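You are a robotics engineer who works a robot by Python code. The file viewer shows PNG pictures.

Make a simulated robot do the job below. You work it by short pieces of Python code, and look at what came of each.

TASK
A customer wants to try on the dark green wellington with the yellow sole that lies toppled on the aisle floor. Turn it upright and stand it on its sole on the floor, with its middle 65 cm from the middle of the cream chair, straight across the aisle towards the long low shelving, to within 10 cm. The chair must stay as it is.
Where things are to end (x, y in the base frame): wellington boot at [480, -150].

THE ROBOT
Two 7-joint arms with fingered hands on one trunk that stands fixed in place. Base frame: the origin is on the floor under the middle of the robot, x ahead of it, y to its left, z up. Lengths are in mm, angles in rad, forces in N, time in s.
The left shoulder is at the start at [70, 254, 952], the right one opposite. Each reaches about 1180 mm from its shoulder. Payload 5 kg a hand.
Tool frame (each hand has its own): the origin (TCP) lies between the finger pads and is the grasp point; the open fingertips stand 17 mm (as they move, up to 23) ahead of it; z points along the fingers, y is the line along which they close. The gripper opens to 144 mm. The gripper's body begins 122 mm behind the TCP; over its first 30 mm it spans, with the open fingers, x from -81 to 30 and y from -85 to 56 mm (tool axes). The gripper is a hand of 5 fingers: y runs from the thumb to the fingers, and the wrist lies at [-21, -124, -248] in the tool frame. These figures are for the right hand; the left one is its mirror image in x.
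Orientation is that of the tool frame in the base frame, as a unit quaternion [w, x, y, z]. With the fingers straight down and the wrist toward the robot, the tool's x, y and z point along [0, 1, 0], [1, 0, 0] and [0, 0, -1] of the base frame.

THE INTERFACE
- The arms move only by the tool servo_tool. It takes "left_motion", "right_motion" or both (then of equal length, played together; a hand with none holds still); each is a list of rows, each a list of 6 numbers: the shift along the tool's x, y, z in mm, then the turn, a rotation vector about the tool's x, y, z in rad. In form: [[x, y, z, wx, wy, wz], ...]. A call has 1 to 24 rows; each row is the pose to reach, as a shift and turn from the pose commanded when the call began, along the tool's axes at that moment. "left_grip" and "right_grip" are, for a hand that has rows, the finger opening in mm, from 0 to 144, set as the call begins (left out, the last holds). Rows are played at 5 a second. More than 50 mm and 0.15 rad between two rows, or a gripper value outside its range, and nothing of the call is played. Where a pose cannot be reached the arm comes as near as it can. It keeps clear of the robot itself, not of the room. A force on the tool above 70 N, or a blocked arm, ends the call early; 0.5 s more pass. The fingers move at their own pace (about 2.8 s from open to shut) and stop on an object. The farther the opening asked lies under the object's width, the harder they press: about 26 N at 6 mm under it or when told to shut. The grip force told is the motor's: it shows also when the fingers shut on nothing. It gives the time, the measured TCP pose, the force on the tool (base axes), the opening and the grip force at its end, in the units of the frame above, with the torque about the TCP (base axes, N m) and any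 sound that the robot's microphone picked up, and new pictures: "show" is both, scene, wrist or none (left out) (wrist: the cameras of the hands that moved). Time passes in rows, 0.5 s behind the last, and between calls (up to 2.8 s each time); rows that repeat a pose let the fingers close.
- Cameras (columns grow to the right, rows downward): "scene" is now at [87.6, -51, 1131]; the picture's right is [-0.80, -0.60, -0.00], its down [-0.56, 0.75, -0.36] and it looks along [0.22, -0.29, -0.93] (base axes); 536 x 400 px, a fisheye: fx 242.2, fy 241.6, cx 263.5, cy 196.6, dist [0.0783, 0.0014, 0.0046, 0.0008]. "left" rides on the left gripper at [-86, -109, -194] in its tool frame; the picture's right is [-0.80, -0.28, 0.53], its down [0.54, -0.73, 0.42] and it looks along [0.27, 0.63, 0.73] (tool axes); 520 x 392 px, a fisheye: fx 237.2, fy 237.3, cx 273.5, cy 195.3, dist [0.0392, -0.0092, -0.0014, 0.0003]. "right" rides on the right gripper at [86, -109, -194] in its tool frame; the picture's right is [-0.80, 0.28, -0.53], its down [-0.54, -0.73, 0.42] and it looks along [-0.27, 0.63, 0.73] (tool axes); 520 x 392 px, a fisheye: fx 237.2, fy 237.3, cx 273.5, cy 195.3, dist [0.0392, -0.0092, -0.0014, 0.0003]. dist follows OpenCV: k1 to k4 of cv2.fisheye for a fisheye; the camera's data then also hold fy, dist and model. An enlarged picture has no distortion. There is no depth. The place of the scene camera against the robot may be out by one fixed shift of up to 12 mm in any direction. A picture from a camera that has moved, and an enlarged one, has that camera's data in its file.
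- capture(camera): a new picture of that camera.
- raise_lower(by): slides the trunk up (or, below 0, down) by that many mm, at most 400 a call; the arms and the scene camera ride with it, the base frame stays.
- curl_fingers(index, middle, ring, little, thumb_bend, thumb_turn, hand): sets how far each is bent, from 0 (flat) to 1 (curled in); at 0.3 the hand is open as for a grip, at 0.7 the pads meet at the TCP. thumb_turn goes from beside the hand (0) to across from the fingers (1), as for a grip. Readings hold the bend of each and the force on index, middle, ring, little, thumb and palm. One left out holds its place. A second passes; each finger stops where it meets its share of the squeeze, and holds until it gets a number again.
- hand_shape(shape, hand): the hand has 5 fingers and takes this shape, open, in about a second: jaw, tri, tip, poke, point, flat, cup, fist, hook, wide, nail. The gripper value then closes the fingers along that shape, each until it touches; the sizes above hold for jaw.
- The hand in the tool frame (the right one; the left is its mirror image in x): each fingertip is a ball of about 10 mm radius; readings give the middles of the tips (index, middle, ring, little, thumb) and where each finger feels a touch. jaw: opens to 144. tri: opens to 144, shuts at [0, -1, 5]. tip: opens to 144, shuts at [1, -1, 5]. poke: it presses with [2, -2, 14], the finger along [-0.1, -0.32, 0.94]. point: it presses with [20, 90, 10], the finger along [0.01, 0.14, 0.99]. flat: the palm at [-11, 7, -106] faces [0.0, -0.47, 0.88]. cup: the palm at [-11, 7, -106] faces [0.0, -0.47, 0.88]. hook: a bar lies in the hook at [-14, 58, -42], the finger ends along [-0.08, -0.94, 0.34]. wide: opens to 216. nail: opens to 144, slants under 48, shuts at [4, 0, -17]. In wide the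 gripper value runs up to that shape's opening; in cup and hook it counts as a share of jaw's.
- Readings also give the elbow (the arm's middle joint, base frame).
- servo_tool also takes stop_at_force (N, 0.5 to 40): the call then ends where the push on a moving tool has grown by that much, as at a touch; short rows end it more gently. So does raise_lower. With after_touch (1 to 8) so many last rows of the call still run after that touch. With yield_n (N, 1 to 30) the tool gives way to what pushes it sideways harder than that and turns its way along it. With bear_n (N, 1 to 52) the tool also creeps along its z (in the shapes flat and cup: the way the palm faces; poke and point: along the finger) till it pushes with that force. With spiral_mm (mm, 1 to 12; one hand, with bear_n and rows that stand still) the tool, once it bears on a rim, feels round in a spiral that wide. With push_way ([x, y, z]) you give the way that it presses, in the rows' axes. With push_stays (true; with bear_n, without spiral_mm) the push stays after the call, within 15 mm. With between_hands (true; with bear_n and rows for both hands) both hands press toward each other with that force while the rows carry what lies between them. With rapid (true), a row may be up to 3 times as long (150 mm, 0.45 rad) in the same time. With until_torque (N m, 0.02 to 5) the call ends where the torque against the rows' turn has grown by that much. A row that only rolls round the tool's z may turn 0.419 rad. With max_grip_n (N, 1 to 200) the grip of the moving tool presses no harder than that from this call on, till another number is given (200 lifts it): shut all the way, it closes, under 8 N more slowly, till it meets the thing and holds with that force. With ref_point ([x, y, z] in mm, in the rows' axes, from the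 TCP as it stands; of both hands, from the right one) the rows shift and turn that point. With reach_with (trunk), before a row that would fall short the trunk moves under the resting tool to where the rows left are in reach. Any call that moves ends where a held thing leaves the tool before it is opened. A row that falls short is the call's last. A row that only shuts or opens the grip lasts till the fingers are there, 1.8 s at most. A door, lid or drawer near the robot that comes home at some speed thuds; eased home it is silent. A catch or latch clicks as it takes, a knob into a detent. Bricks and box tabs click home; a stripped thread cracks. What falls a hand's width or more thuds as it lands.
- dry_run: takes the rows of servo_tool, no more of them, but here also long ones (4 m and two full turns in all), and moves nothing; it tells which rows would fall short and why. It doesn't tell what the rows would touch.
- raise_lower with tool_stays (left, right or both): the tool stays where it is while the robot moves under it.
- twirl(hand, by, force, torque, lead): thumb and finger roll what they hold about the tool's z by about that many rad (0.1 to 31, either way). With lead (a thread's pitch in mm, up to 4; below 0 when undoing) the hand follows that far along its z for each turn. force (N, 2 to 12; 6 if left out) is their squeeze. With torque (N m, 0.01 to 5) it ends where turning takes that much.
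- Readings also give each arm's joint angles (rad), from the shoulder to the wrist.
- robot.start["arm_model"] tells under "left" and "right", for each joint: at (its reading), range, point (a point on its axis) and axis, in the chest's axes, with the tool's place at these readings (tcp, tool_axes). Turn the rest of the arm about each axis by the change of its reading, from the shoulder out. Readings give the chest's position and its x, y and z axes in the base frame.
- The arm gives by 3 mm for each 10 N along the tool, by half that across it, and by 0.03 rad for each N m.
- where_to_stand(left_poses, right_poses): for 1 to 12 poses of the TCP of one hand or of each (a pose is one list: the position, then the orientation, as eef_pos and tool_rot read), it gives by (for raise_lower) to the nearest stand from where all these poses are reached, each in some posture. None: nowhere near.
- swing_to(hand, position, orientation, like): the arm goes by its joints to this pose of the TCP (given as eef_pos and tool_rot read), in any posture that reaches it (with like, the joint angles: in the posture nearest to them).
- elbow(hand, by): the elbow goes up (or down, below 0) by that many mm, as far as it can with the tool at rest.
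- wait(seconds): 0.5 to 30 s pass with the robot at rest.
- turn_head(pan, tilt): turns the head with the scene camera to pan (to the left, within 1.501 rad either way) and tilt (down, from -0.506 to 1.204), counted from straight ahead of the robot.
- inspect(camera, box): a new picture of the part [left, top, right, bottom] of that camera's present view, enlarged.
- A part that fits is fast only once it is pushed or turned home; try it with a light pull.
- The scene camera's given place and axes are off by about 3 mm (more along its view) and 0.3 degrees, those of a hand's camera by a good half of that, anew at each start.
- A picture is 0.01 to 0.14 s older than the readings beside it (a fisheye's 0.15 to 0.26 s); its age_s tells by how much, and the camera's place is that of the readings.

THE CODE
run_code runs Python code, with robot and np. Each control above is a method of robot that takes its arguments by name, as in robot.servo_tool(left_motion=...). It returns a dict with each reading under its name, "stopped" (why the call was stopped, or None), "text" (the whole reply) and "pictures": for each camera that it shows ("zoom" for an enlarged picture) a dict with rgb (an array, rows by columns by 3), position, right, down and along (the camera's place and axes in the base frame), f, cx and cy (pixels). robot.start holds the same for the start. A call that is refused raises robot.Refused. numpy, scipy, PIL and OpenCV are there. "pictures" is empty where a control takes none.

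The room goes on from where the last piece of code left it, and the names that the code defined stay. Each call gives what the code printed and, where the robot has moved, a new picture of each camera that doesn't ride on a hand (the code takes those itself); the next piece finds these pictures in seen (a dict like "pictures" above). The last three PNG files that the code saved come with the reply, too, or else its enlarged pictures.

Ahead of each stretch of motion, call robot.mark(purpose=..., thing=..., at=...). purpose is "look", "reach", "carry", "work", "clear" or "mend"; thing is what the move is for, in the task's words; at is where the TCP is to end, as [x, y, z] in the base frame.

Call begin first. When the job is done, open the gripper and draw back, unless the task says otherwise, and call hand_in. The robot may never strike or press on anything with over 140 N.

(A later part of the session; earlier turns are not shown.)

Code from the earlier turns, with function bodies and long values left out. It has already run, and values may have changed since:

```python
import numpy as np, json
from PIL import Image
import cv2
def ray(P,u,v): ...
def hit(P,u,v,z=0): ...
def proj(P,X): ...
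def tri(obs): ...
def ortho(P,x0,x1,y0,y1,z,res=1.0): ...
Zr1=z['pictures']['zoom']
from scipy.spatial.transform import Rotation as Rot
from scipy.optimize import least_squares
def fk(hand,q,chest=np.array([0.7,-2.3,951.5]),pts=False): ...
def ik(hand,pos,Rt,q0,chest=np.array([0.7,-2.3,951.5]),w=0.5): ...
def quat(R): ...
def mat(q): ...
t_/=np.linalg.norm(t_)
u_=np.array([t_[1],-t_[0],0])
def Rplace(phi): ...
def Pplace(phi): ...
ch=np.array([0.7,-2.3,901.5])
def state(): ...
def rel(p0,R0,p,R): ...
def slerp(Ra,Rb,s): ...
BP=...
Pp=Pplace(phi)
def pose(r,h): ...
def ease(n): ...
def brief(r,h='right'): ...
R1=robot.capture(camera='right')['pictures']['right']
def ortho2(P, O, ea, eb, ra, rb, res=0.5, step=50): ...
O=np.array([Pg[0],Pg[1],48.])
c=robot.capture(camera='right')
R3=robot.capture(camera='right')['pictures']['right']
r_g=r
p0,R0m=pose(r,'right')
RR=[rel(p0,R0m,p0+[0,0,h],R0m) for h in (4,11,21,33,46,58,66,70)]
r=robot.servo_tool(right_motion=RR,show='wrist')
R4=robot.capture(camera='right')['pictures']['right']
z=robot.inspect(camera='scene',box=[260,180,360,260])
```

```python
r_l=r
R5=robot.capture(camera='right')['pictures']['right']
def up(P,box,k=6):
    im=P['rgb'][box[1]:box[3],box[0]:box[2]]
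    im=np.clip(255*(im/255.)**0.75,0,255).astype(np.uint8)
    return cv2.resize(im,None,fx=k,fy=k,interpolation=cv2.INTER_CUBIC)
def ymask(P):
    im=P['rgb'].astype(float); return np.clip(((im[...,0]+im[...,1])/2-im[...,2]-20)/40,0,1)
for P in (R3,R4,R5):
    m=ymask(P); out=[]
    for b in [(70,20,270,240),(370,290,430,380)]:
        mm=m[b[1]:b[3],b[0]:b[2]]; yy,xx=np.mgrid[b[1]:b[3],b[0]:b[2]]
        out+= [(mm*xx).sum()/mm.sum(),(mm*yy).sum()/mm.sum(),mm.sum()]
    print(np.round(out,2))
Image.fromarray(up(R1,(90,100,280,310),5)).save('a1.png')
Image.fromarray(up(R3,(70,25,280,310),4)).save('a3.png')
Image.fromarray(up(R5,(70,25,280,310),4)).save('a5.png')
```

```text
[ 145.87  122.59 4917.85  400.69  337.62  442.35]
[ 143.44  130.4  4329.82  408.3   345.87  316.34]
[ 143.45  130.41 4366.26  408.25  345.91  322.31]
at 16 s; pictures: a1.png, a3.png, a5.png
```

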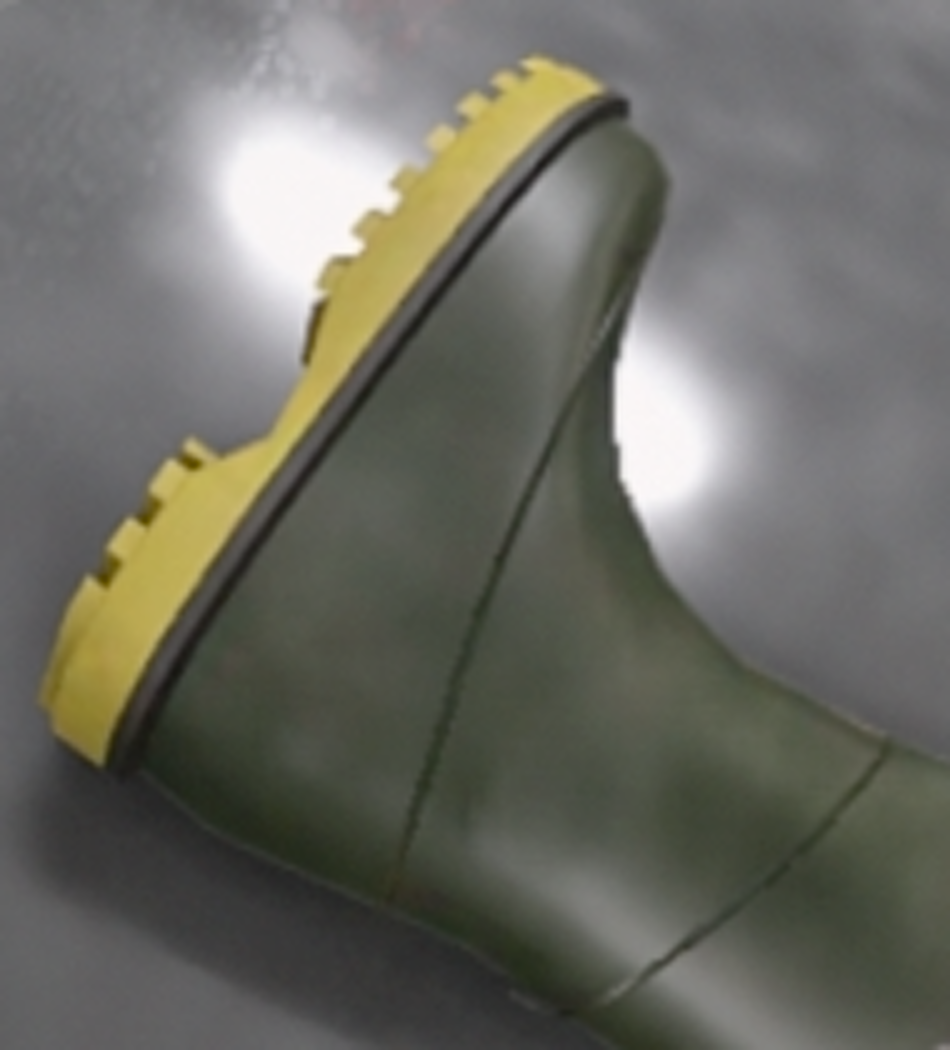

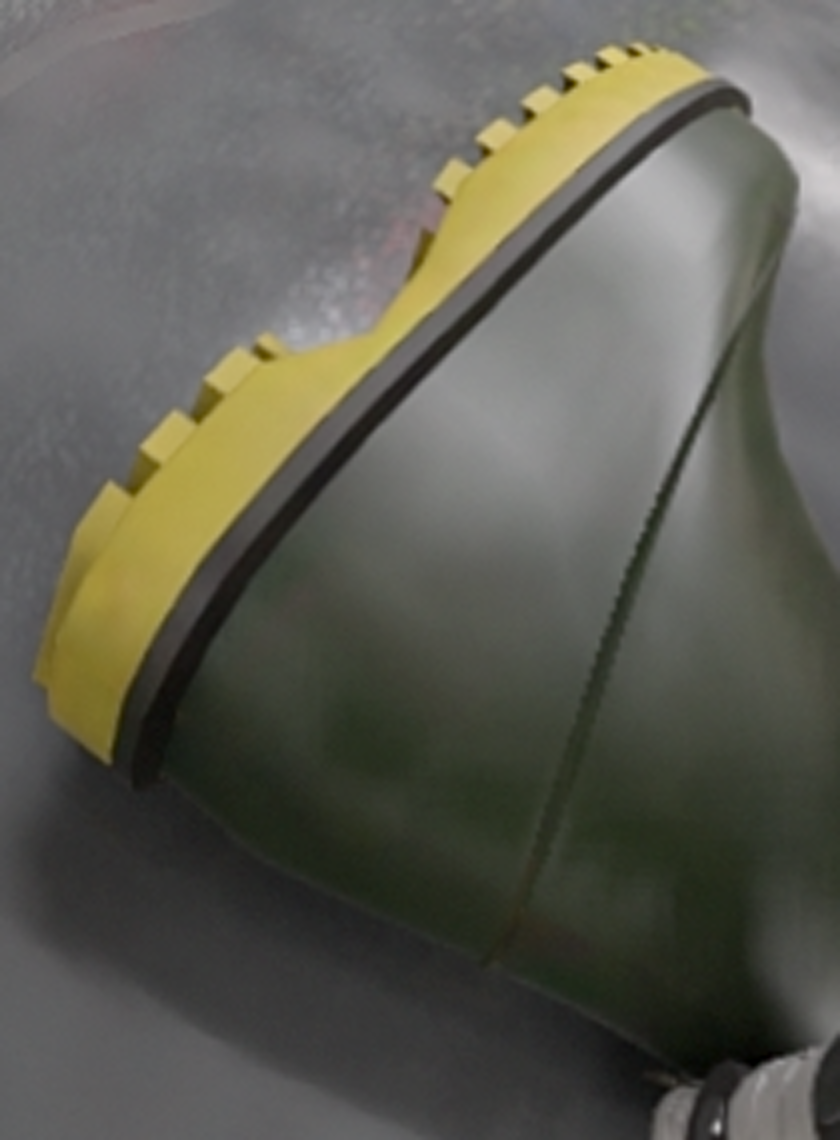

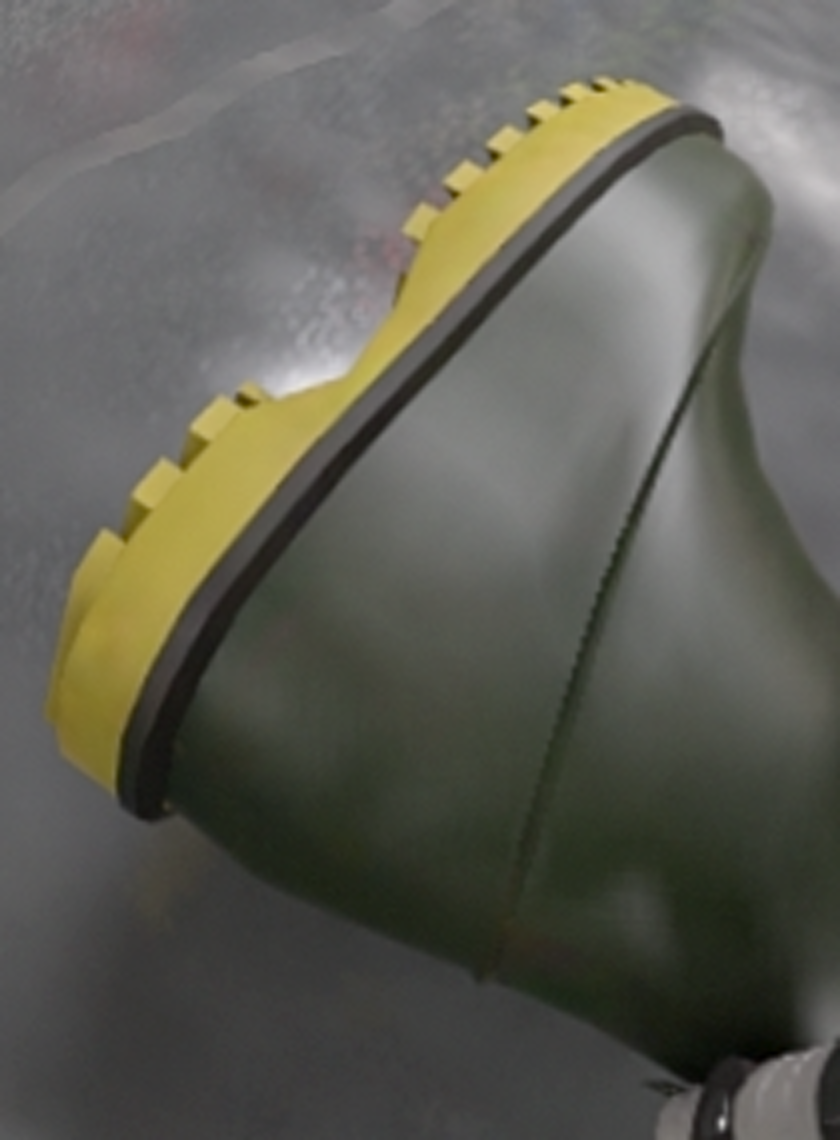

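```python
def px(box,k,p): return (box[0]+(p[0]+0.5)/k-0.5, box[1]+(p[1]+0.5)/k-0.5)
b1=(90,100);b3=(70,25)
F={ #: a1, a3, a5, zr1
'heelc':((90,577),(110,481),(104,529),(304,206)),
'hl2':((130,519),(176,409),(165,457),(385,193)),
'hl1':((172,460),(238,346),(222,394),(463,180)),
'hl0':((192,438),(264,333),(249,382),(488,184)),
'arch':((268,440),(373,335),(347,378),(578,242)),
'lug1':((334,273),(453,179),(421,222),(732,148)),
'lug2':((372,226),(498,134),(464,177),(802,132)),
'lug3':((407,181),(541,100),(505,140),(870,120)),
'lug4':((442,139),(581,74),(543,112),None),
'lug5':((474,106),(613,56),(577,93),None),
'seamb':((392,903),(487,965),(483,980),None),
}
X3={}
for k,(a,b,c,d) in F.items():
    obs=[(R1,*px(b1,5,a)),(R3,*px(b3,4,b))]
    if d: obs.append((Zr1,d[0]/2,d[1]/2))
    X,e=tri(obs); X3[k]=X; print(k,X.round(1),'u,t',round((X-O)@u_,1),round((X-O)@t_,1),np.round(e,1))
keys=[k for k in F]
XX=np.array([X3[k] for k in keys])
pg,Rgm=pose(r_g,'right'); pl,Rlm=pose(r_l,'right')
def fitpose(P,uv,X,pt,Rt,x0=np.zeros(6)):
    # boot points given in the tool frame at the grasp; returns the slip (rotvec, shift) in the tool frame
    Xt=(X-pg)@Rgm
    def f(x):
        Y=Rot.from_rotvec(x[:3]).apply(Xt)+x[3:]
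        return np.r_[(proj(P,pt+Y@Rt.T)-uv).ravel(),0.15*x[3:]]
    s=least_squares(f,x0); return s.x,np.sqrt(np.mean(s.fun[:-3]**2))
x3,e=fitpose(R3,np.array([px(b3,4,F[k][1]) for k in keys]),XX,pg,Rgm); print(np.degrees(x3[:3]).round(1),x3[3:].round(1),e)
x5,e=fitpose(R5,np.array([px(b3,4,F[k][2]) for k in keys]),XX,pl,Rlm); print(np.degrees(x5[:3]).round(1),x5[3:].round(1),e)
```

```text
heelc [ 554.6 -737.1   71.7] u,t -167.4 -28.6 [0.2 1.3 1.1]
hl2 [ 566.7 -749.9   76.3] u,t -166.8 -11.0 [0.1 1.2 1.3]
hl1 [ 580.3 -762.8   79. ] u,t -167.2 7.8 [0.1 1.2 1.2]
hl0 [ 588.2 -769.3   74.5] u,t -168.2 18.0 [0.3 1.3 1.1]
arch [ 581.3 -790.    82.1] u,t -148.6 27.6 [0.8 0.4 1.2]
lug1 [ 628.8 -813.7   87.8] u,t -165.0 78.0 [0.9 0.9 0.6]
lug2 [ 639.5 -825.1   95. ] u,t -164.4 93.6 [1.2 1.4 0.9]
lug3 [ 652.3 -837.5   99.2] u,t -164.6 111.5 [0.7 1.3 1. ]
lug4 [ 665.9 -850.3  102.4] u,t -165.0 130.1 [0.5 0.5]
lug5 [ 678.4 -862.7  103.6] u,t -165.0 147.7 [0.4 0.4]
seamb [ 464.1 -807.4   -1.5] u,t -53.9 -43.7 [0.7 0.7]
[ 0.2 -0.2  0.1] [ 0.9 -0.1 -0.9] 0.28222390462858865
[ 0.8 -2.9 -0.6] [ 0.9 -0.8  6.6] 0.32765680890008086
at 16 s; pictures: none, as the robot has not moved
```

```python
Rtb=Rot.from_rotvec([0,np.radians(-6),0]).as_matrix()
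Rb=Rplace(np.radians(15)); Rp=Rb@Rtb.T
Pp=np.array([480,-150,170.])-75*Rb[:,1]+14*Rb[:,2]
Ph=Pp+[0,0,45]
BPt=BP@Rtb.T+[3,0,4]
p0,R0m=pose(r_l,'right')
v=np.array([0.25,0.55,0.85]+[1]*17+[0.9,0.7,0.45,0.2]); ss=np.cumsum(v)/v.sum()
RR=[];q=np.array(r_l['right_joint angles']); prev=(p0,R0m)
for s in ss:
    R=slerp(R0m,Rp,s); p=p0*(1-s)+Ph*s+np.array([45,0,95])*np.sin(np.pi*s)
    RR.append(rel(p0,R0m,p,R)); B=p+BPt@R.T
    q,e=ik('right',p,R,q,ch); J=fk('right',q,ch,True)[2]
    st=np.array(rel(*prev,p,R)); prev=(p,R)
    print(round(s,2),p.round(),'minz',B[:,2].min().round(),'minr',np.hypot(B[:,0],B[:,1]).min().round(),'wr',J[5].round(),np.linalg.norm(st[:3]).round(),np.linalg.norm(st[3:]).round(3),round(e,1))
d=robot.dry_run(right_motion=RR); print(d['text'])
if 'every row is in reach' in d['text']:
    robot.mark(purpose='carry',thing='wellington boot',at=[float(v) for v in Pp])
    r=robot.servo_tool(right_motion=RR,show='wrist'); brief(r); r_h=r
    R6=robot.capture(camera='right')['pictures']['right']; Image.fromarray(R6['rgb']).resize((1040,784),Image.LANCZOS).save('r6.png')
    L6=robot.capture(camera='left')['pictures']['left']; Image.fromarray(L6['rgb']).resize((1040,784),Image.LANCZOS).save('l6.png')
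```

```text
0.01 [ 462. -870.  105.] minz 47.0 minr 874.0 wr [ 357. -797.  352.] 10.0 0.033 0.0
0.04 [ 467. -853.  116.] minz 63.0 minr 854.0 wr [ 352. -775.  357.] 21.0 0.073 0.0
0.08 [ 475. -826.  132.] minz 72.0 minr 823.0 wr [ 344. -743.  364.] 32.0 0.112 0.0
0.13 [ 484. -794.  151.] minz 80.0 minr 789.0 wr [ 334. -708.  370.] 38.0 0.132 0.0
0.17 [ 493. -763.  169.] minz 86.0 minr 758.0 wr [ 325. -675.  374.] 37.0 0.132 0.0
0.22 [ 501. -731.  187.] minz 91.0 minr 729.0 wr [ 315. -646.  376.] 37.0 0.132 0.0
0.27 [ 508. -700.  202.] minz 95.0 minr 703.0 wr [ 306. -619.  376.] 36.0 0.132 0.0
0.32 [ 515. -668.  216.] minz 98.0 minr 679.0 wr [ 298. -595.  375.] 35.0 0.132 0.0
0.37 [ 520. -637.  229.] minz 99.0 minr 658.0 wr [ 290. -573.  372.] 34.0 0.132 0.0
0.41 [ 525. -605.  239.] minz 98.0 minr 639.0 wr [ 283. -554.  367.] 34.0 0.132 0.0
0.46 [ 529. -574.  247.] minz 97.0 minr 623.0 wr [ 277. -537.  360.] 33.0 0.132 0.0
0.51 [ 532. -542.  253.] minz 94.0 minr 609.0 wr [ 272. -522.  353.] 32.0 0.132 0.0
0.56 [ 534. -510.  257.] minz 90.0 minr 597.0 wr [ 269. -508.  344.] 32.0 0.132 0.0
0.61 [ 535. -479.  259.] minz 86.0 minr 588.0 wr [ 267. -496.  334.] 32.0 0.132 0.0
0.65 [ 534. -447.  259.] minz 81.0 minr 571.0 wr [ 266. -485.  324.] 32.0 0.132 0.0
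0.7 [ 533. -416.  257.] minz 75.0 minr 541.0 wr [ 267. -475.  313.] 32.0 0.132 0.0
0.75 [ 532. -384.  253.] minz 69.0 minr 514.0 wr [ 270. -465.  303.] 32.0 0.132 0.0
0.8 [ 529. -353.  248.] minz 63.0 minr 488.0 wr [ 274. -455.  293.] 32.0 0.132 0.0
0.84 [ 526. -321.  242.] minz 58.0 minr 466.0 wr [ 280. -444.  284.] 32.0 0.132 0.0
0.89 [ 522. -290.  234.] minz 53.0 minr 446.0 wr [ 287. -433.  275.] 33.0 0.132 0.0
0.94 [ 519. -261.  227.] minz 50.0 minr 431.0 wr [ 295. -422.  269.] 30.0 0.119 0.0
0.97 [ 516. -239.  221.] minz 47.0 minr 421.0 wr [ 302. -412.  265.] 23.0 0.092 0.0
0.99 [ 514. -225.  217.] minz 46.0 minr 413.0 wr [ 307. -405.  263.] 15.0 0.059 0.0
1.0 [ 513. -219.  215.] minz 46.0 minr 409.0 wr [ 309. -402.  262.] 7.0 0.026 0.0
every row is in reach
right fingertips at the last pose, as now bent (base frame): [[494.0, -139.0, 204.0], [500.0, -146.0, 229.0], [495.0, -139.0, 252.0], [472.0, -147.0, 276.0], [533.0, -279.0, 215.0]]
{'stopped': None, 'clock': 21.0, 'right_eef_pos': [510.2, -219.9, 214.5], 'right_tool_rot': [0.672, -0.105, 0.729, 0.08], 'right_ft_force': [0.0, 0.7, -10.2], 'right_moment': [-0.36, -0.12, 0.0], 'right_finger_gap': 113.3, 'right_finger_force': 26.5, 'right_shape': 'wide', 'right_bend': [0.29, 0.35, 0.31, 0.3, 0.46, 0.98], 'right_finger forces': [16.5, 12.2, 4.2, 0.4, 32.6, 0.0], 'right_fingertips': [[9.5, 84.3, 3.2], [-15.1, 73.0, 6.6], [-37.2, 80.8, 0.3], [-61.3, 82.4, -27.8], [1.3, -63.5, 4.2]], 'right_touch': [[9.5, 73.0, -9.2], [-15.1, 67.3, 1.8], [-39.1, 76.1, -15.3], [-62.1, 75.4, -22.7], [0.7, -55.3, 1.0]], 'right_joint angles': [-0.257, 0.707, -0.572, 1.524, -0.211, 0.667, -0.981], 'right_elbow': [4.8, -541.0, 540.3], "right joints allow a turn about the tool's z of": [1.571, -1.92], 'chest position': [2.8, -1.8, 903.2]}
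at 21 s; pictures: scene, r6.png, l6.png
```

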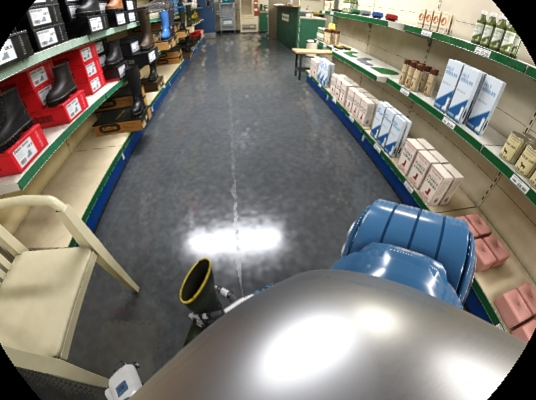

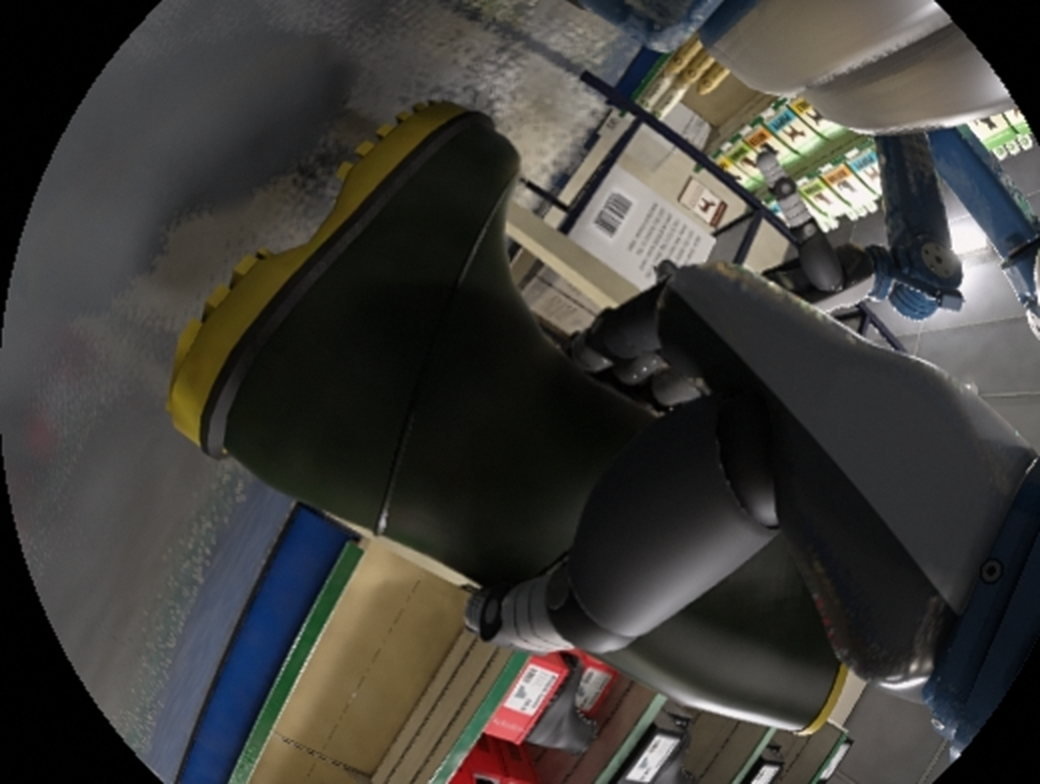

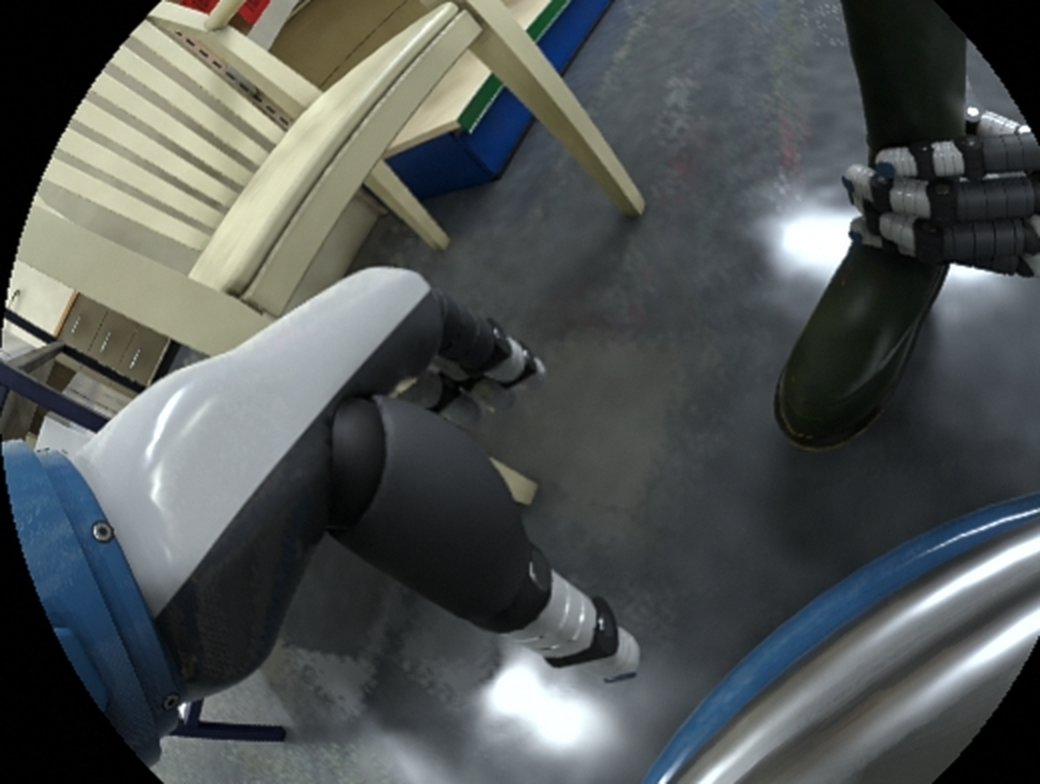

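```python
robot.mark(purpose='look',thing='wellington boot',at=[float(v) for v in r_h['right_eef_pos']])
r=robot.turn_head(pan=-0.1,tilt=1.05); S2=r['pictures']['scene']; r_h=r; brief(r)
uv=proj(S2,[490,-190,250])[0]; print(uv)
z=robot.inspect(camera='scene',box=[int(uv[0]-55),int(uv[1]-55),int(uv[0]+55),int(uv[1]+55)]); Z6=z['pictures']['zoom']
def gam(im,g=0.6): return np.clip(255*(im/255.)**g,0,255).astype(np.uint8)
Image.fromarray(gam(Z6['rgb'])).resize((1072,1072),Image.LANCZOS).save('z6.png')
R6=robot.capture(camera='right')['pictures']['right']; L6=robot.capture(camera='left')['pictures']['left']
Image.fromarray(up(R6,(70,25,280,310),4)).save('a6.png')
Image.fromarray(gam(up(L6,(360,0,520,240),4),0.7)).save('l6.png')
```

```text
{'stopped': None, 'clock': 22.5, 'right_eef_pos': [510.5, -219.7, 214.5], 'right_tool_rot': [0.668, -0.101, 0.733, 0.085], 'right_ft_force': [0.1, -0.6, -10.1], 'right_moment': [-0.33, -0.19, -0.03], 'right_finger_gap': 116.7, 'right_finger_force': 26.1, 'right_shape': 'wide', 'right_bend': [0.29, 0.35, 0.31, 0.3, 0.45, 0.98], 'right_finger forces': [16.0, 11.6, 4.6, 0.7, 32.8, 0.1], 'right_fingertips': [[9.5, 84.3, 3.2], [-15.1, 73.0, 6.6], [-37.2, 80.8, 0.3], [-59.6, 80.8, -27.7], [1.3, -63.5, 4.2]], 'right_touch': [[10.3, 73.0, -9.3], [-15.0, 66.7, 2.3], [-38.4, 74.7, -16.8], [-61.9, 74.5, -23.9], [-0.3, -56.0, 1.7]], 'right_joint angles': [-0.253, 0.709, -0.576, 1.522, -0.206, 0.672, -0.967], 'right_elbow': [5.2, -544.6, 539.8], 'chest position': [2.8, -1.8, 903.2]}
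[301.40819146 218.53685707]
at 23 s; pictures: scene, z6.png, a6.png, l6.png
```

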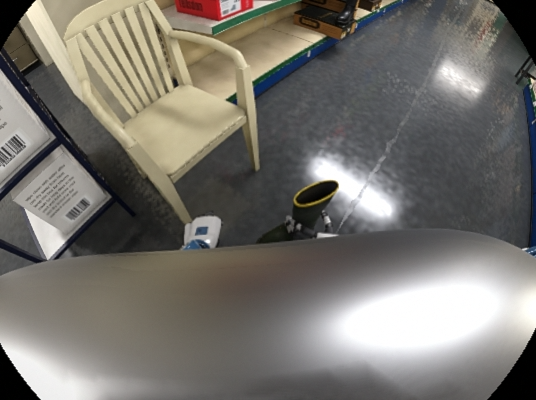

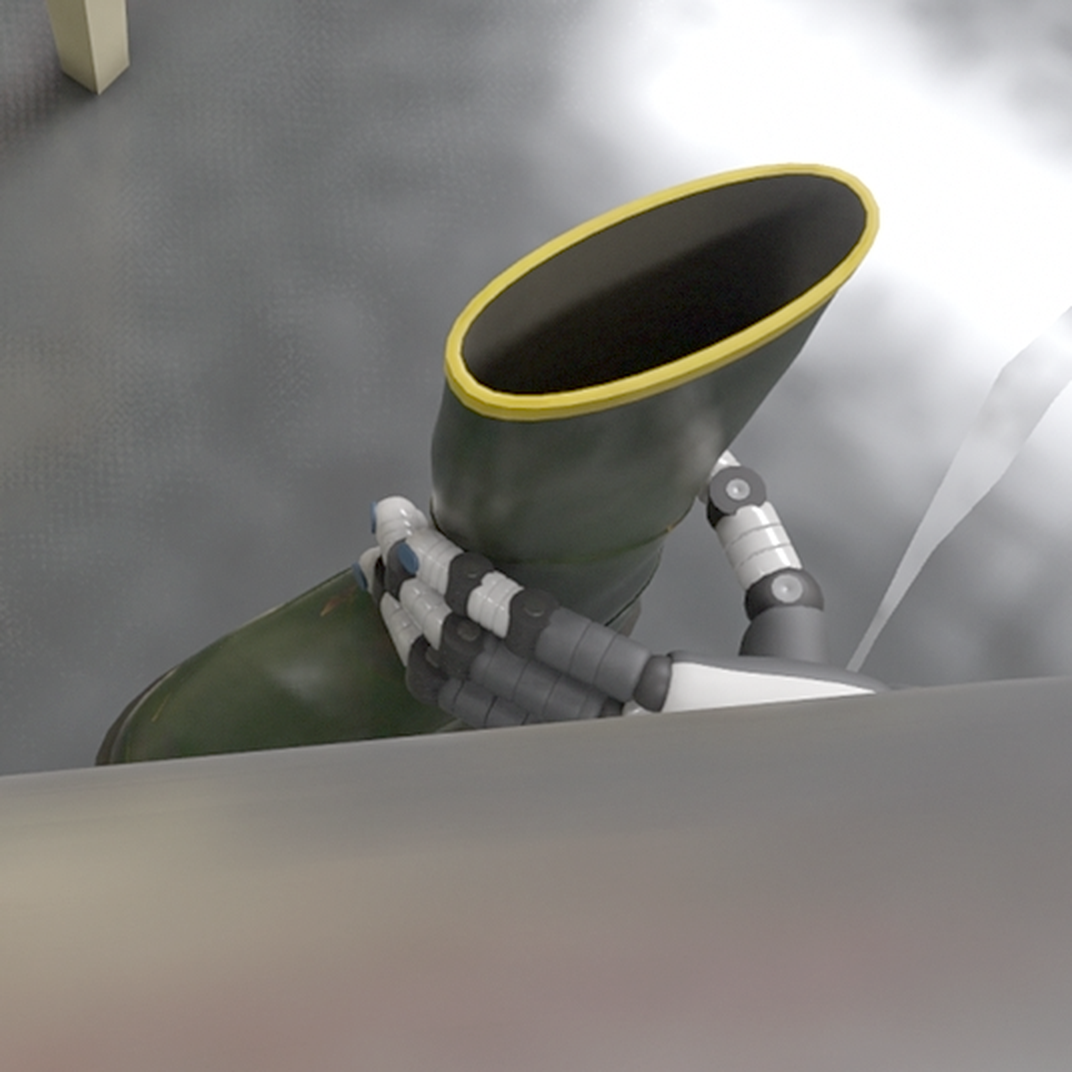

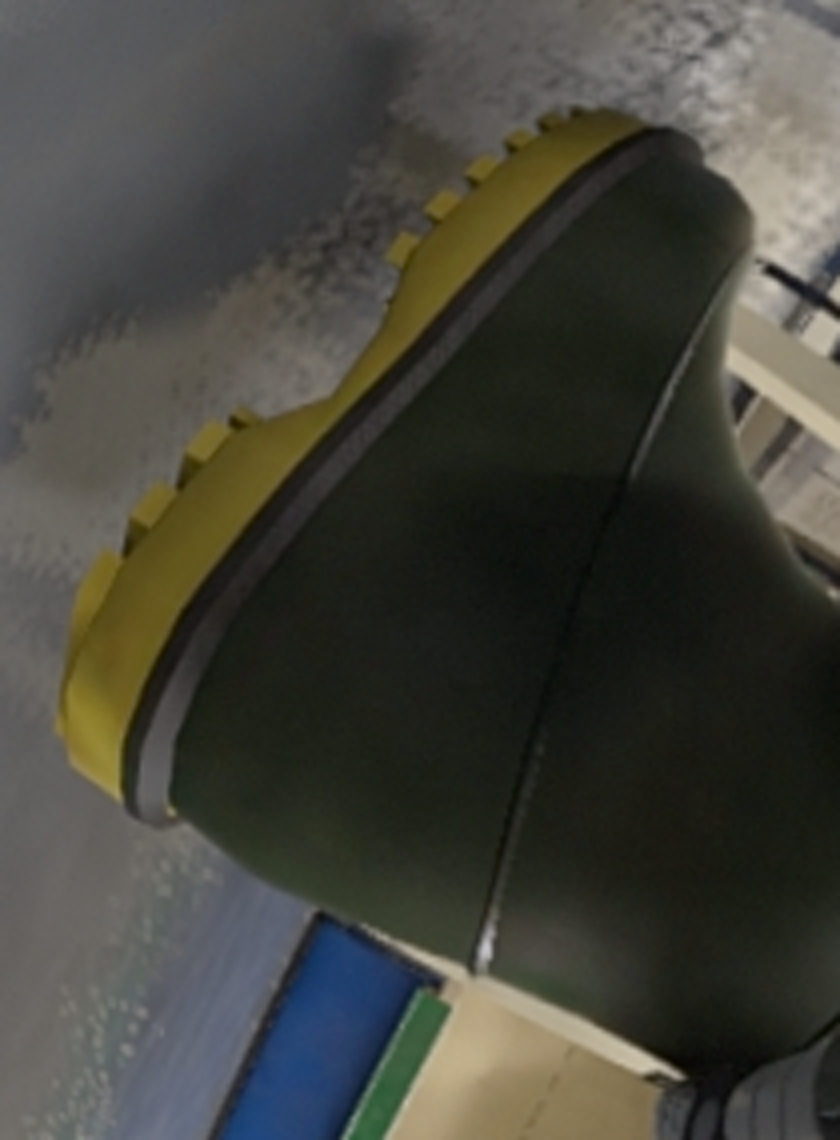

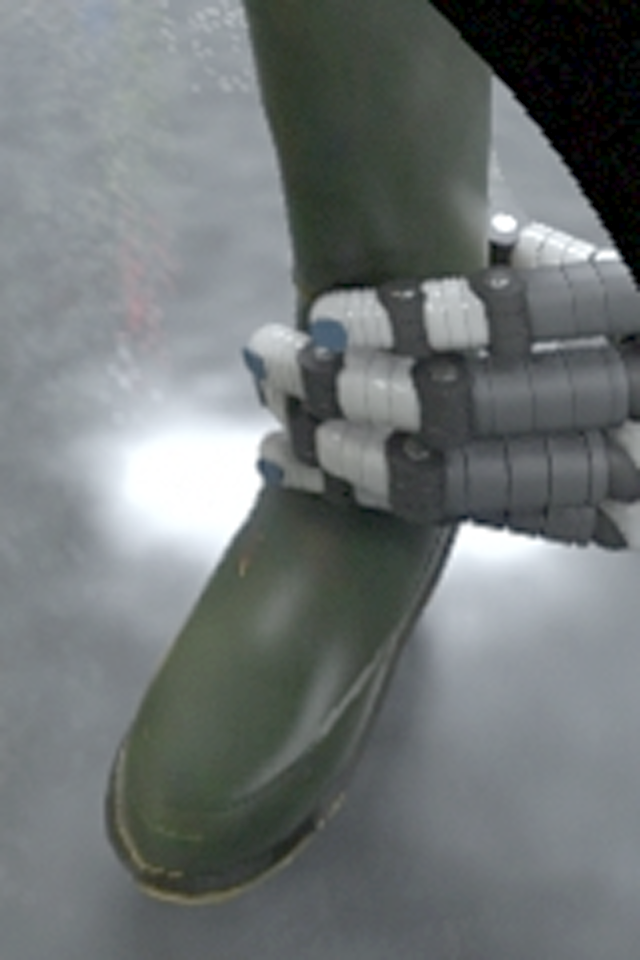

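```python
ph,Rh=pose(r_h,'right')
F6={'heelc':(107,549),'hl2':(163,481),'hl1':(214,418),'hl0':(240,406),'arch':(330,398),'lug1':(403,249),'lug2':(442,206),'lug3':(483,169),'lug4':(520,141),'lug5':(552,121)}
k6=list(F6); X6=np.array([X3[k] for k in k6])
x6,e=fitpose(R6,np.array([px(b3,4,F6[k]) for k in k6]),X6,ph,Rh); print(np.degrees(x6[:3]).round(1),x6[3:].round(1),e)
def now(X,x=x6,p=ph,R=Rh): return p+(Rot.from_rotvec(x[:3]).apply((np.atleast_2d(X)-pg)@Rgm)+x[3:])@R.T
for k in k6: print(k,now(X3[k]).round(1))
# rim in the head camera
im=Z6['rgb'].astype(float); m=((im[...,0]+im[...,1])/2-im[...,2]>50)&(im[...,0]>90)
m[:70]=0; m[230:]=0; m[:,:200]=0
cs,_=cv2.findContours(m.astype(np.uint8),cv2.RETR_CCOMP,cv2.CHAIN_APPROX_NONE)
cs=sorted(cs,key=len)[::-1][:2]
for c in cs:
    for zz in (410,425,440):
        W=np.array([hit(Z6,u,v,zz) for u,v in c[:,0]])
        el=cv2.fitEllipse(W[:,:2].astype(np.float32)); print(len(c),zz,np.round(el[0],1),np.round(el[1],1),round(el[2],1))
# left camera: mid lines of the shaft
bl=(360,0)
for a,b in [((252,30),(490,85)),((272,130),(488,150)),((296,265),(486,240))]:
    o,d1=ray(L6,*px(bl,4,a)); o,d2=ray(L6,*px(bl,4,b)); d=(d1+d2); d/=np.linalg.norm(d)
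    s=((np.array([500,-222])-o[:2])@d[:2])/(d[:2]@d[:2]); print('L mid',(o+s*d).round(1),'w',round(s*np.linalg.norm(d1-d2),1))
print('toe',[hit(L6,*px(bl,4,(170,900)),zz).round() for zz in (60,75,90)])
Image.fromarray(ortho2(L6,np.array([480,-150,80.]),Rb[:,2],Rb[:,1],(-150,150),(-220,220))).save('o5.png')
Image.fromarray(ortho2(Z6,np.array([480,-150,80.]),Rb[:,2],Rb[:,1],(-150,150),(-220,220))).save('o6.png')
```

```text
[ 1.  -8.9  0.2] [ 2.8 -0.8  2.6] 0.40347708297416573
heelc [[ 492.1 -258.3   42. ]]
hl2 [[ 483.2 -242.4   42.2]]
hl1 [[ 476.  -225.    41.6]]
hl0 [[ 477.9 -214.    40.9]]
arch [[ 466.8 -206.8   59.9]]
lug1 [[ 449.8 -159.2   42.9]]
lug2 [[ 438.8 -145.9   43. ]]
lug3 [[ 430.4 -129.6   42.5]]
lug4 [[ 422.6 -112.4   41.8]]
lug5 [[417.1 -95.6  41.7]]
497 410 [ 508.  -224.8] [ 71.  179.8] 20.9
497 425 [ 499.6 -220. ] [ 69.5 175.8] 20.9
497 440 [ 491.1 -215.2] [ 67.9 171.9] 20.9
443 410 [ 509.4 -225.7] [ 59.7 169.1] 20.6
443 425 [ 500.9 -221. ] [ 58.4 165.4] 20.6
443 440 [ 492.5 -216.2] [ 57.1 161.6] 20.6
L mid [ 507.5 -215.5  326.3] w 79.1
L mid [ 508.1 -215.   294.1] w 76.2
L mid [ 507.6 -215.5  245.3] w 75.4
toe [array([428., -17.,  60.]), array([423., -16.,  75.]), array([418., -14.,  90.])]
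at 23 s; pictures: o5.png, o6.png
```

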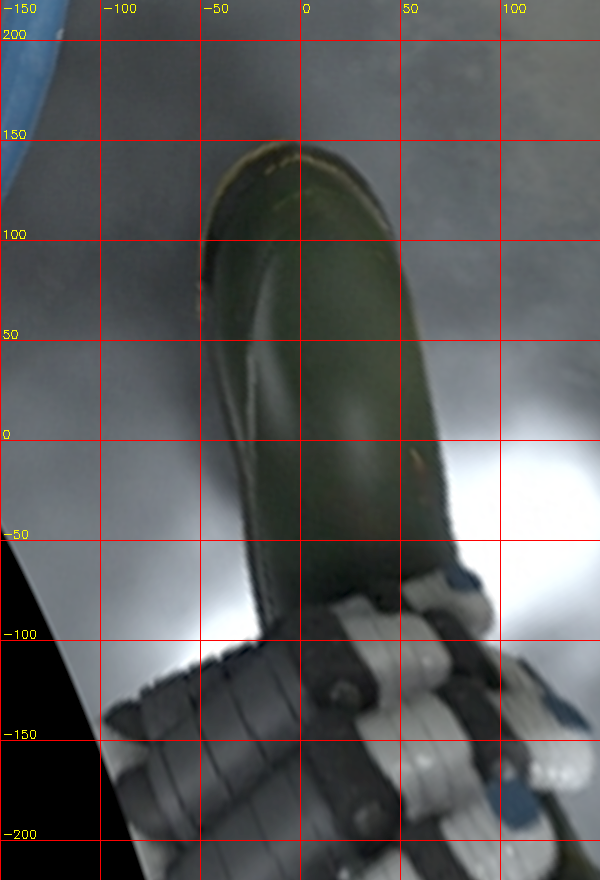

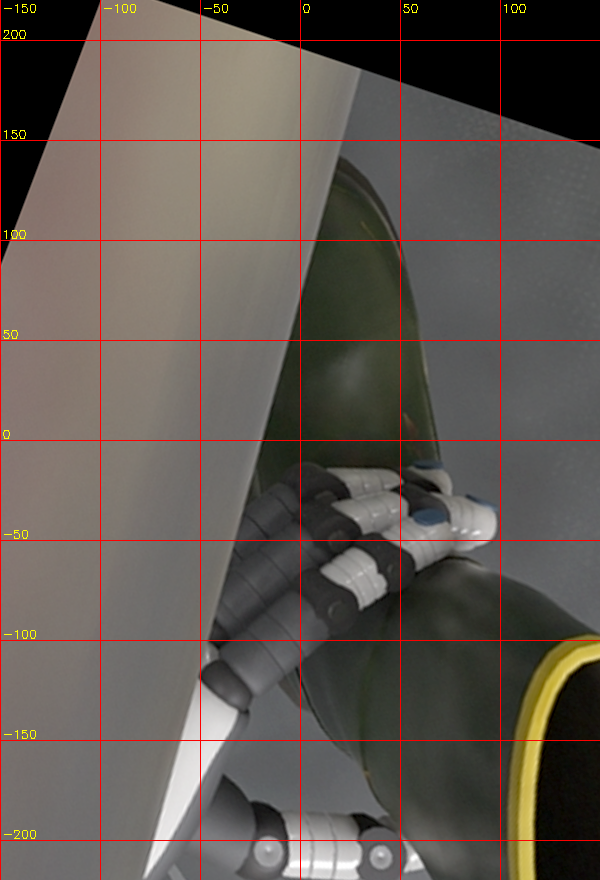

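```python
p0,R0m=pose(r_h,'right')
hs=[4,9,14,19,24,29,33,36,38.5,40.5,42,43.5,45,46.5,48,49.5,51,52.5]
RR=[rel(p0,R0m,p0+np.array([3,4,0])*min(1,h/30)+[0,0,-h],R0m) for h in hs]
robot.mark(purpose='carry',thing='wellington boot',at=[float(v) for v in p0+[3,4,-43]])
r=robot.servo_tool(right_motion=RR,stop_at_force=8,show='wrist'); brief(r); r_d=r
R7=robot.capture(camera='right')['pictures']['right']; Image.fromarray(gam(R7['rgb'],0.7)).resize((1040,784),Image.LANCZOS).save('r7.png')
L7=robot.capture(camera='left')['pictures']['left']; Image.fromarray(gam(up(L7,(340,0,520,260),4),0.7)).save('l7.png')
```

```text
{'stopped': "stopped in row 3 (right hand): the force on the tool changed by as much as was asked; the commanded pose now lies on the row's line, as far along as the tool got", 'clock': 23.7, 'right_eef_pos': [514.8, -218.1, 212.1], 'right_tool_rot': [0.668, -0.098, 0.733, 0.088], 'right_ft_force': [4.0, -1.1, -0.3], 'right_moment': [-0.12, -0.04, -0.03], 'right_finger_gap': 66.6, 'right_finger_force': 25.8, 'right_shape': 'wide', 'right_bend': [0.47, 0.48, 0.35, 0.31, 0.58, 1.0], 'right_finger forces': [3.6, 8.5, 0.0, 0.0, 13.5, 0.3], 'right_fingertips': [[8.1, 49.5, 6.5], [-15.1, 50.2, 4.9], [-38.2, 73.8, 1.1], [-61.4, 81.5, -28.6], [-1.4, -28.8, 2.9]], 'right_touch': [[7.5, 41.8, 5.5], [-15.5, 41.9, 4.0], None, None, [-1.1, -19.7, 1.2]], 'right_joint angles': [-0.243, 0.7, -0.579, 1.506, -0.206, 0.684, -0.96], 'right_elbow': [10.1, -540.7, 536.2], "right joints allow a turn about the tool's z of": [1.571, -1.92], 'chest position': [2.5, -1.6, 903.3]}
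at 24 s; pictures: scene, r7.png, l7.png
```

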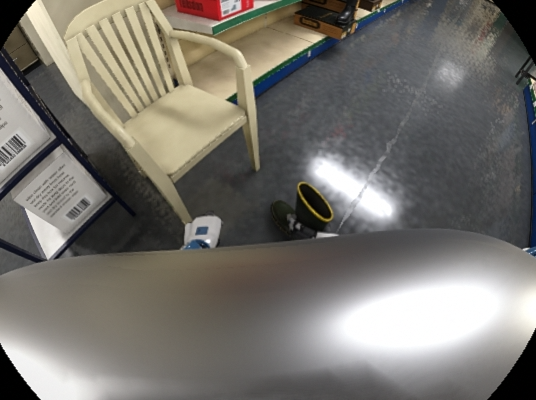

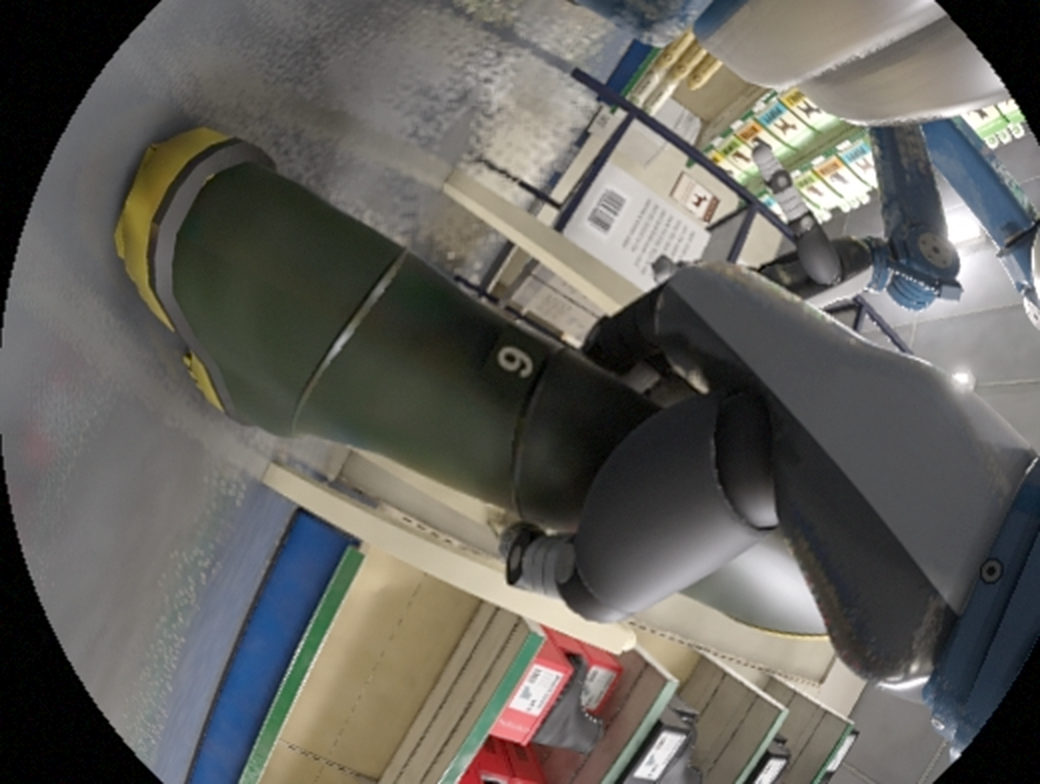

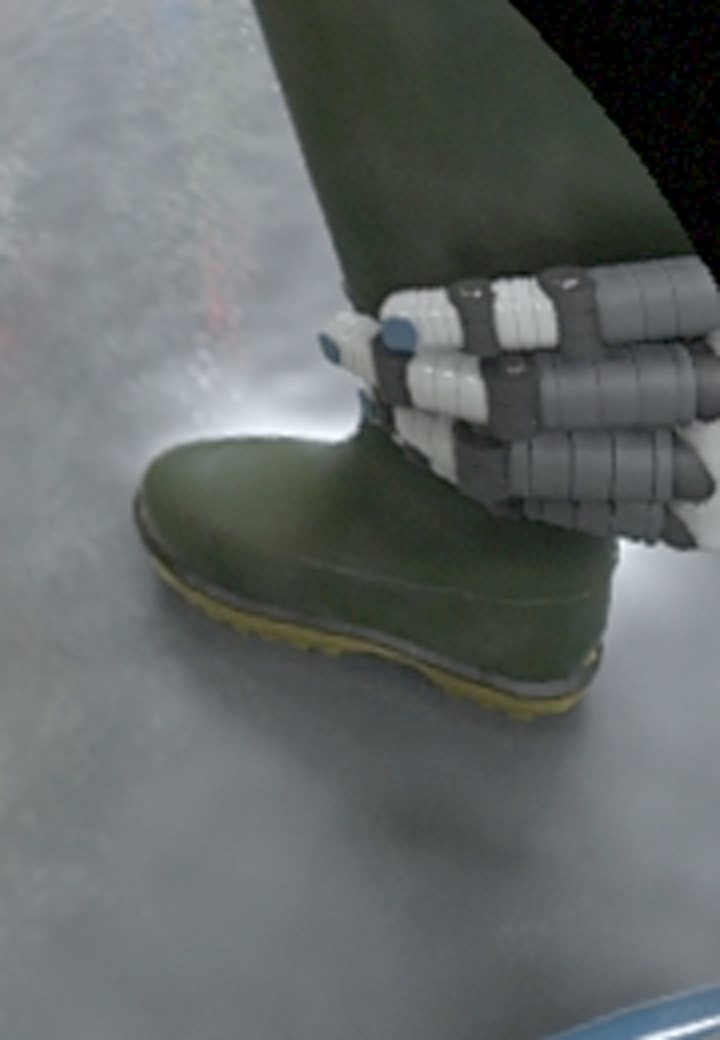

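```python
print(r_d['text'])
r=robot.wait(seconds=0.5); brief(r); r_d=r
z=robot.inspect(camera='scene',box=[246,163,356,273]); Z7=z['pictures']['zoom']
Image.fromarray(gam(Z7['rgb'])).resize((1072,1072),Image.LANCZOS).save('z7.png')
L7=robot.capture(camera='left')['pictures']['left']; R7=robot.capture(camera='right')['pictures']['right']
z=robot.inspect(camera='left',box=[365,80,505,200]); ZL7=z['pictures']['zoom']
Image.fromarray(gam(ZL7['rgb'])).resize((1040,1040),Image.LANCZOS).save('zl7.png')
Image.fromarray(ortho2(L7,np.array([0,0,30.]),np.array([1.,0,0]),np.array([0,1.,0]),(350,800),(-400,50))).save('o7.png')
```

```text
clock: 23.7
left_eef_pos: [400.4, 121.5, 290.3]
left_tool_rot: [-0.001, 0.707, 0.707, 0.0]
left_ft_force: [0.1, -0.8, 0.1]
left_moment: [0.02, 0.0, -0.01]
left_finger_gap: 143.7
left_finger_force: 0.0
left_shape: jaw
left_bend: [0.3, 0.3, 0.3, 0.3, 0.3, 0.97]
left_finger forces: [0.0, 0.0, 0.0, 0.0, 0.0, 0.0]
left_fingertips: [[-9.7, 81.1, 5.8], [16.1, 81.9, 6.8], [38.9, 83.4, -0.2], [60.6, 80.0, -27.4], [0.1, -82.7, 2.7]]
left_joint angles: [-0.19, 0.576, -0.782, 2.3, -0.274, -1.361, 0.963]
left_elbow: [21.3, 486.1, 500.6]
right_eef_pos: [514.8, -218.1, 212.1]
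right_tool_rot: [0.668, -0.098, 0.733, 0.088]
right_ft_force: [4.0, -1.1, -0.3]
right_moment: [-0.12, -0.04, -0.03]
right_finger_gap: 66.6
right_finger_force: 25.8
right_shape: wide
right_bend: [0.47, 0.48, 0.35, 0.31, 0.58, 1.0]
right_finger forces: [3.6, 8.5, 0.0, 0.0, 13.5, 0.3]
right_fingertips: [[8.1, 49.5, 6.5], [-15.1, 50.2, 4.9], [-38.2, 73.8, 1.1], [-61.4, 81.5, -28.6], [-1.4, -28.8, 2.9]]
right_touch: [[7.5, 41.8, 5.5], [-15.5, 41.9, 4.0], -, -, [-1.1, -19.7, 1.2]]
right_joint angles: [-0.243, 0.7, -0.579, 1.506, -0.206, 0.684, -0.96]
right_elbow: [10.1, -540.7, 536.2]
right joints allow a turn about the tool's z of: [1.571, -1.92]
trunk travel left (down, up): [-1.0, 939.0]
chest position: [2.5, -1.6, 903.3]
chest axes: [[1.0, 0.0, -0.002], [0.0, 1.0, 0.0006], [0.002, -0.0006, 1.0]]
head pan, tilt: [-0.099, 1.051]
stopped in row 3 (right hand): the force on the tool changed by as much as was asked; the commanded pose now lies on the row's line, as far along as the tool got
{'stopped': None, 'clock': 24.2, 'right_eef_pos': [515.9, -219.4, 212.3], 'right_tool_rot': [0.669, -0.097, 0.732, 0.087], 'right_ft_force': [4.6, 1.9, -0.6], 'right_mean force': [4.52, 1.81, 0.07], 'right_moment': [-0.07, -0.11, -0.01], 'right_finger_gap': 63.7, 'right_finger_force': 26.4, 'right_shape': 'wide', 'right_bend': [0.48, 0.48, 0.35, 0.31, 0.6, 1.0], 'right_finger forces': [6.3, 12.3, 0.0, 0.0, 18.7, 0.9], 'right_fingertips': [[8.1, 49.5, 6.5], [-15.2, 49.0, 5.6], [-39.5, 73.2, 0.6], [-61.4, 81.5, -28.6], [0.1, -28.4, 2.8]], 'right_touch': [[7.6, 41.7, 3.9], [-15.7, 42.0, 4.2], None, None, [0.3, -20.1, 1.9]], 'right_joint angles': [-0.243, 0.7, -0.578, 1.508, -0.206, 0.682, -0.962], 'right_elbow': [9.4, -537.3, 536.6], 'chest position': [2.5, -1.5, 903.3]}
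at 24 s; pictures: scene, z7.png, zl7.png, o7.png
```

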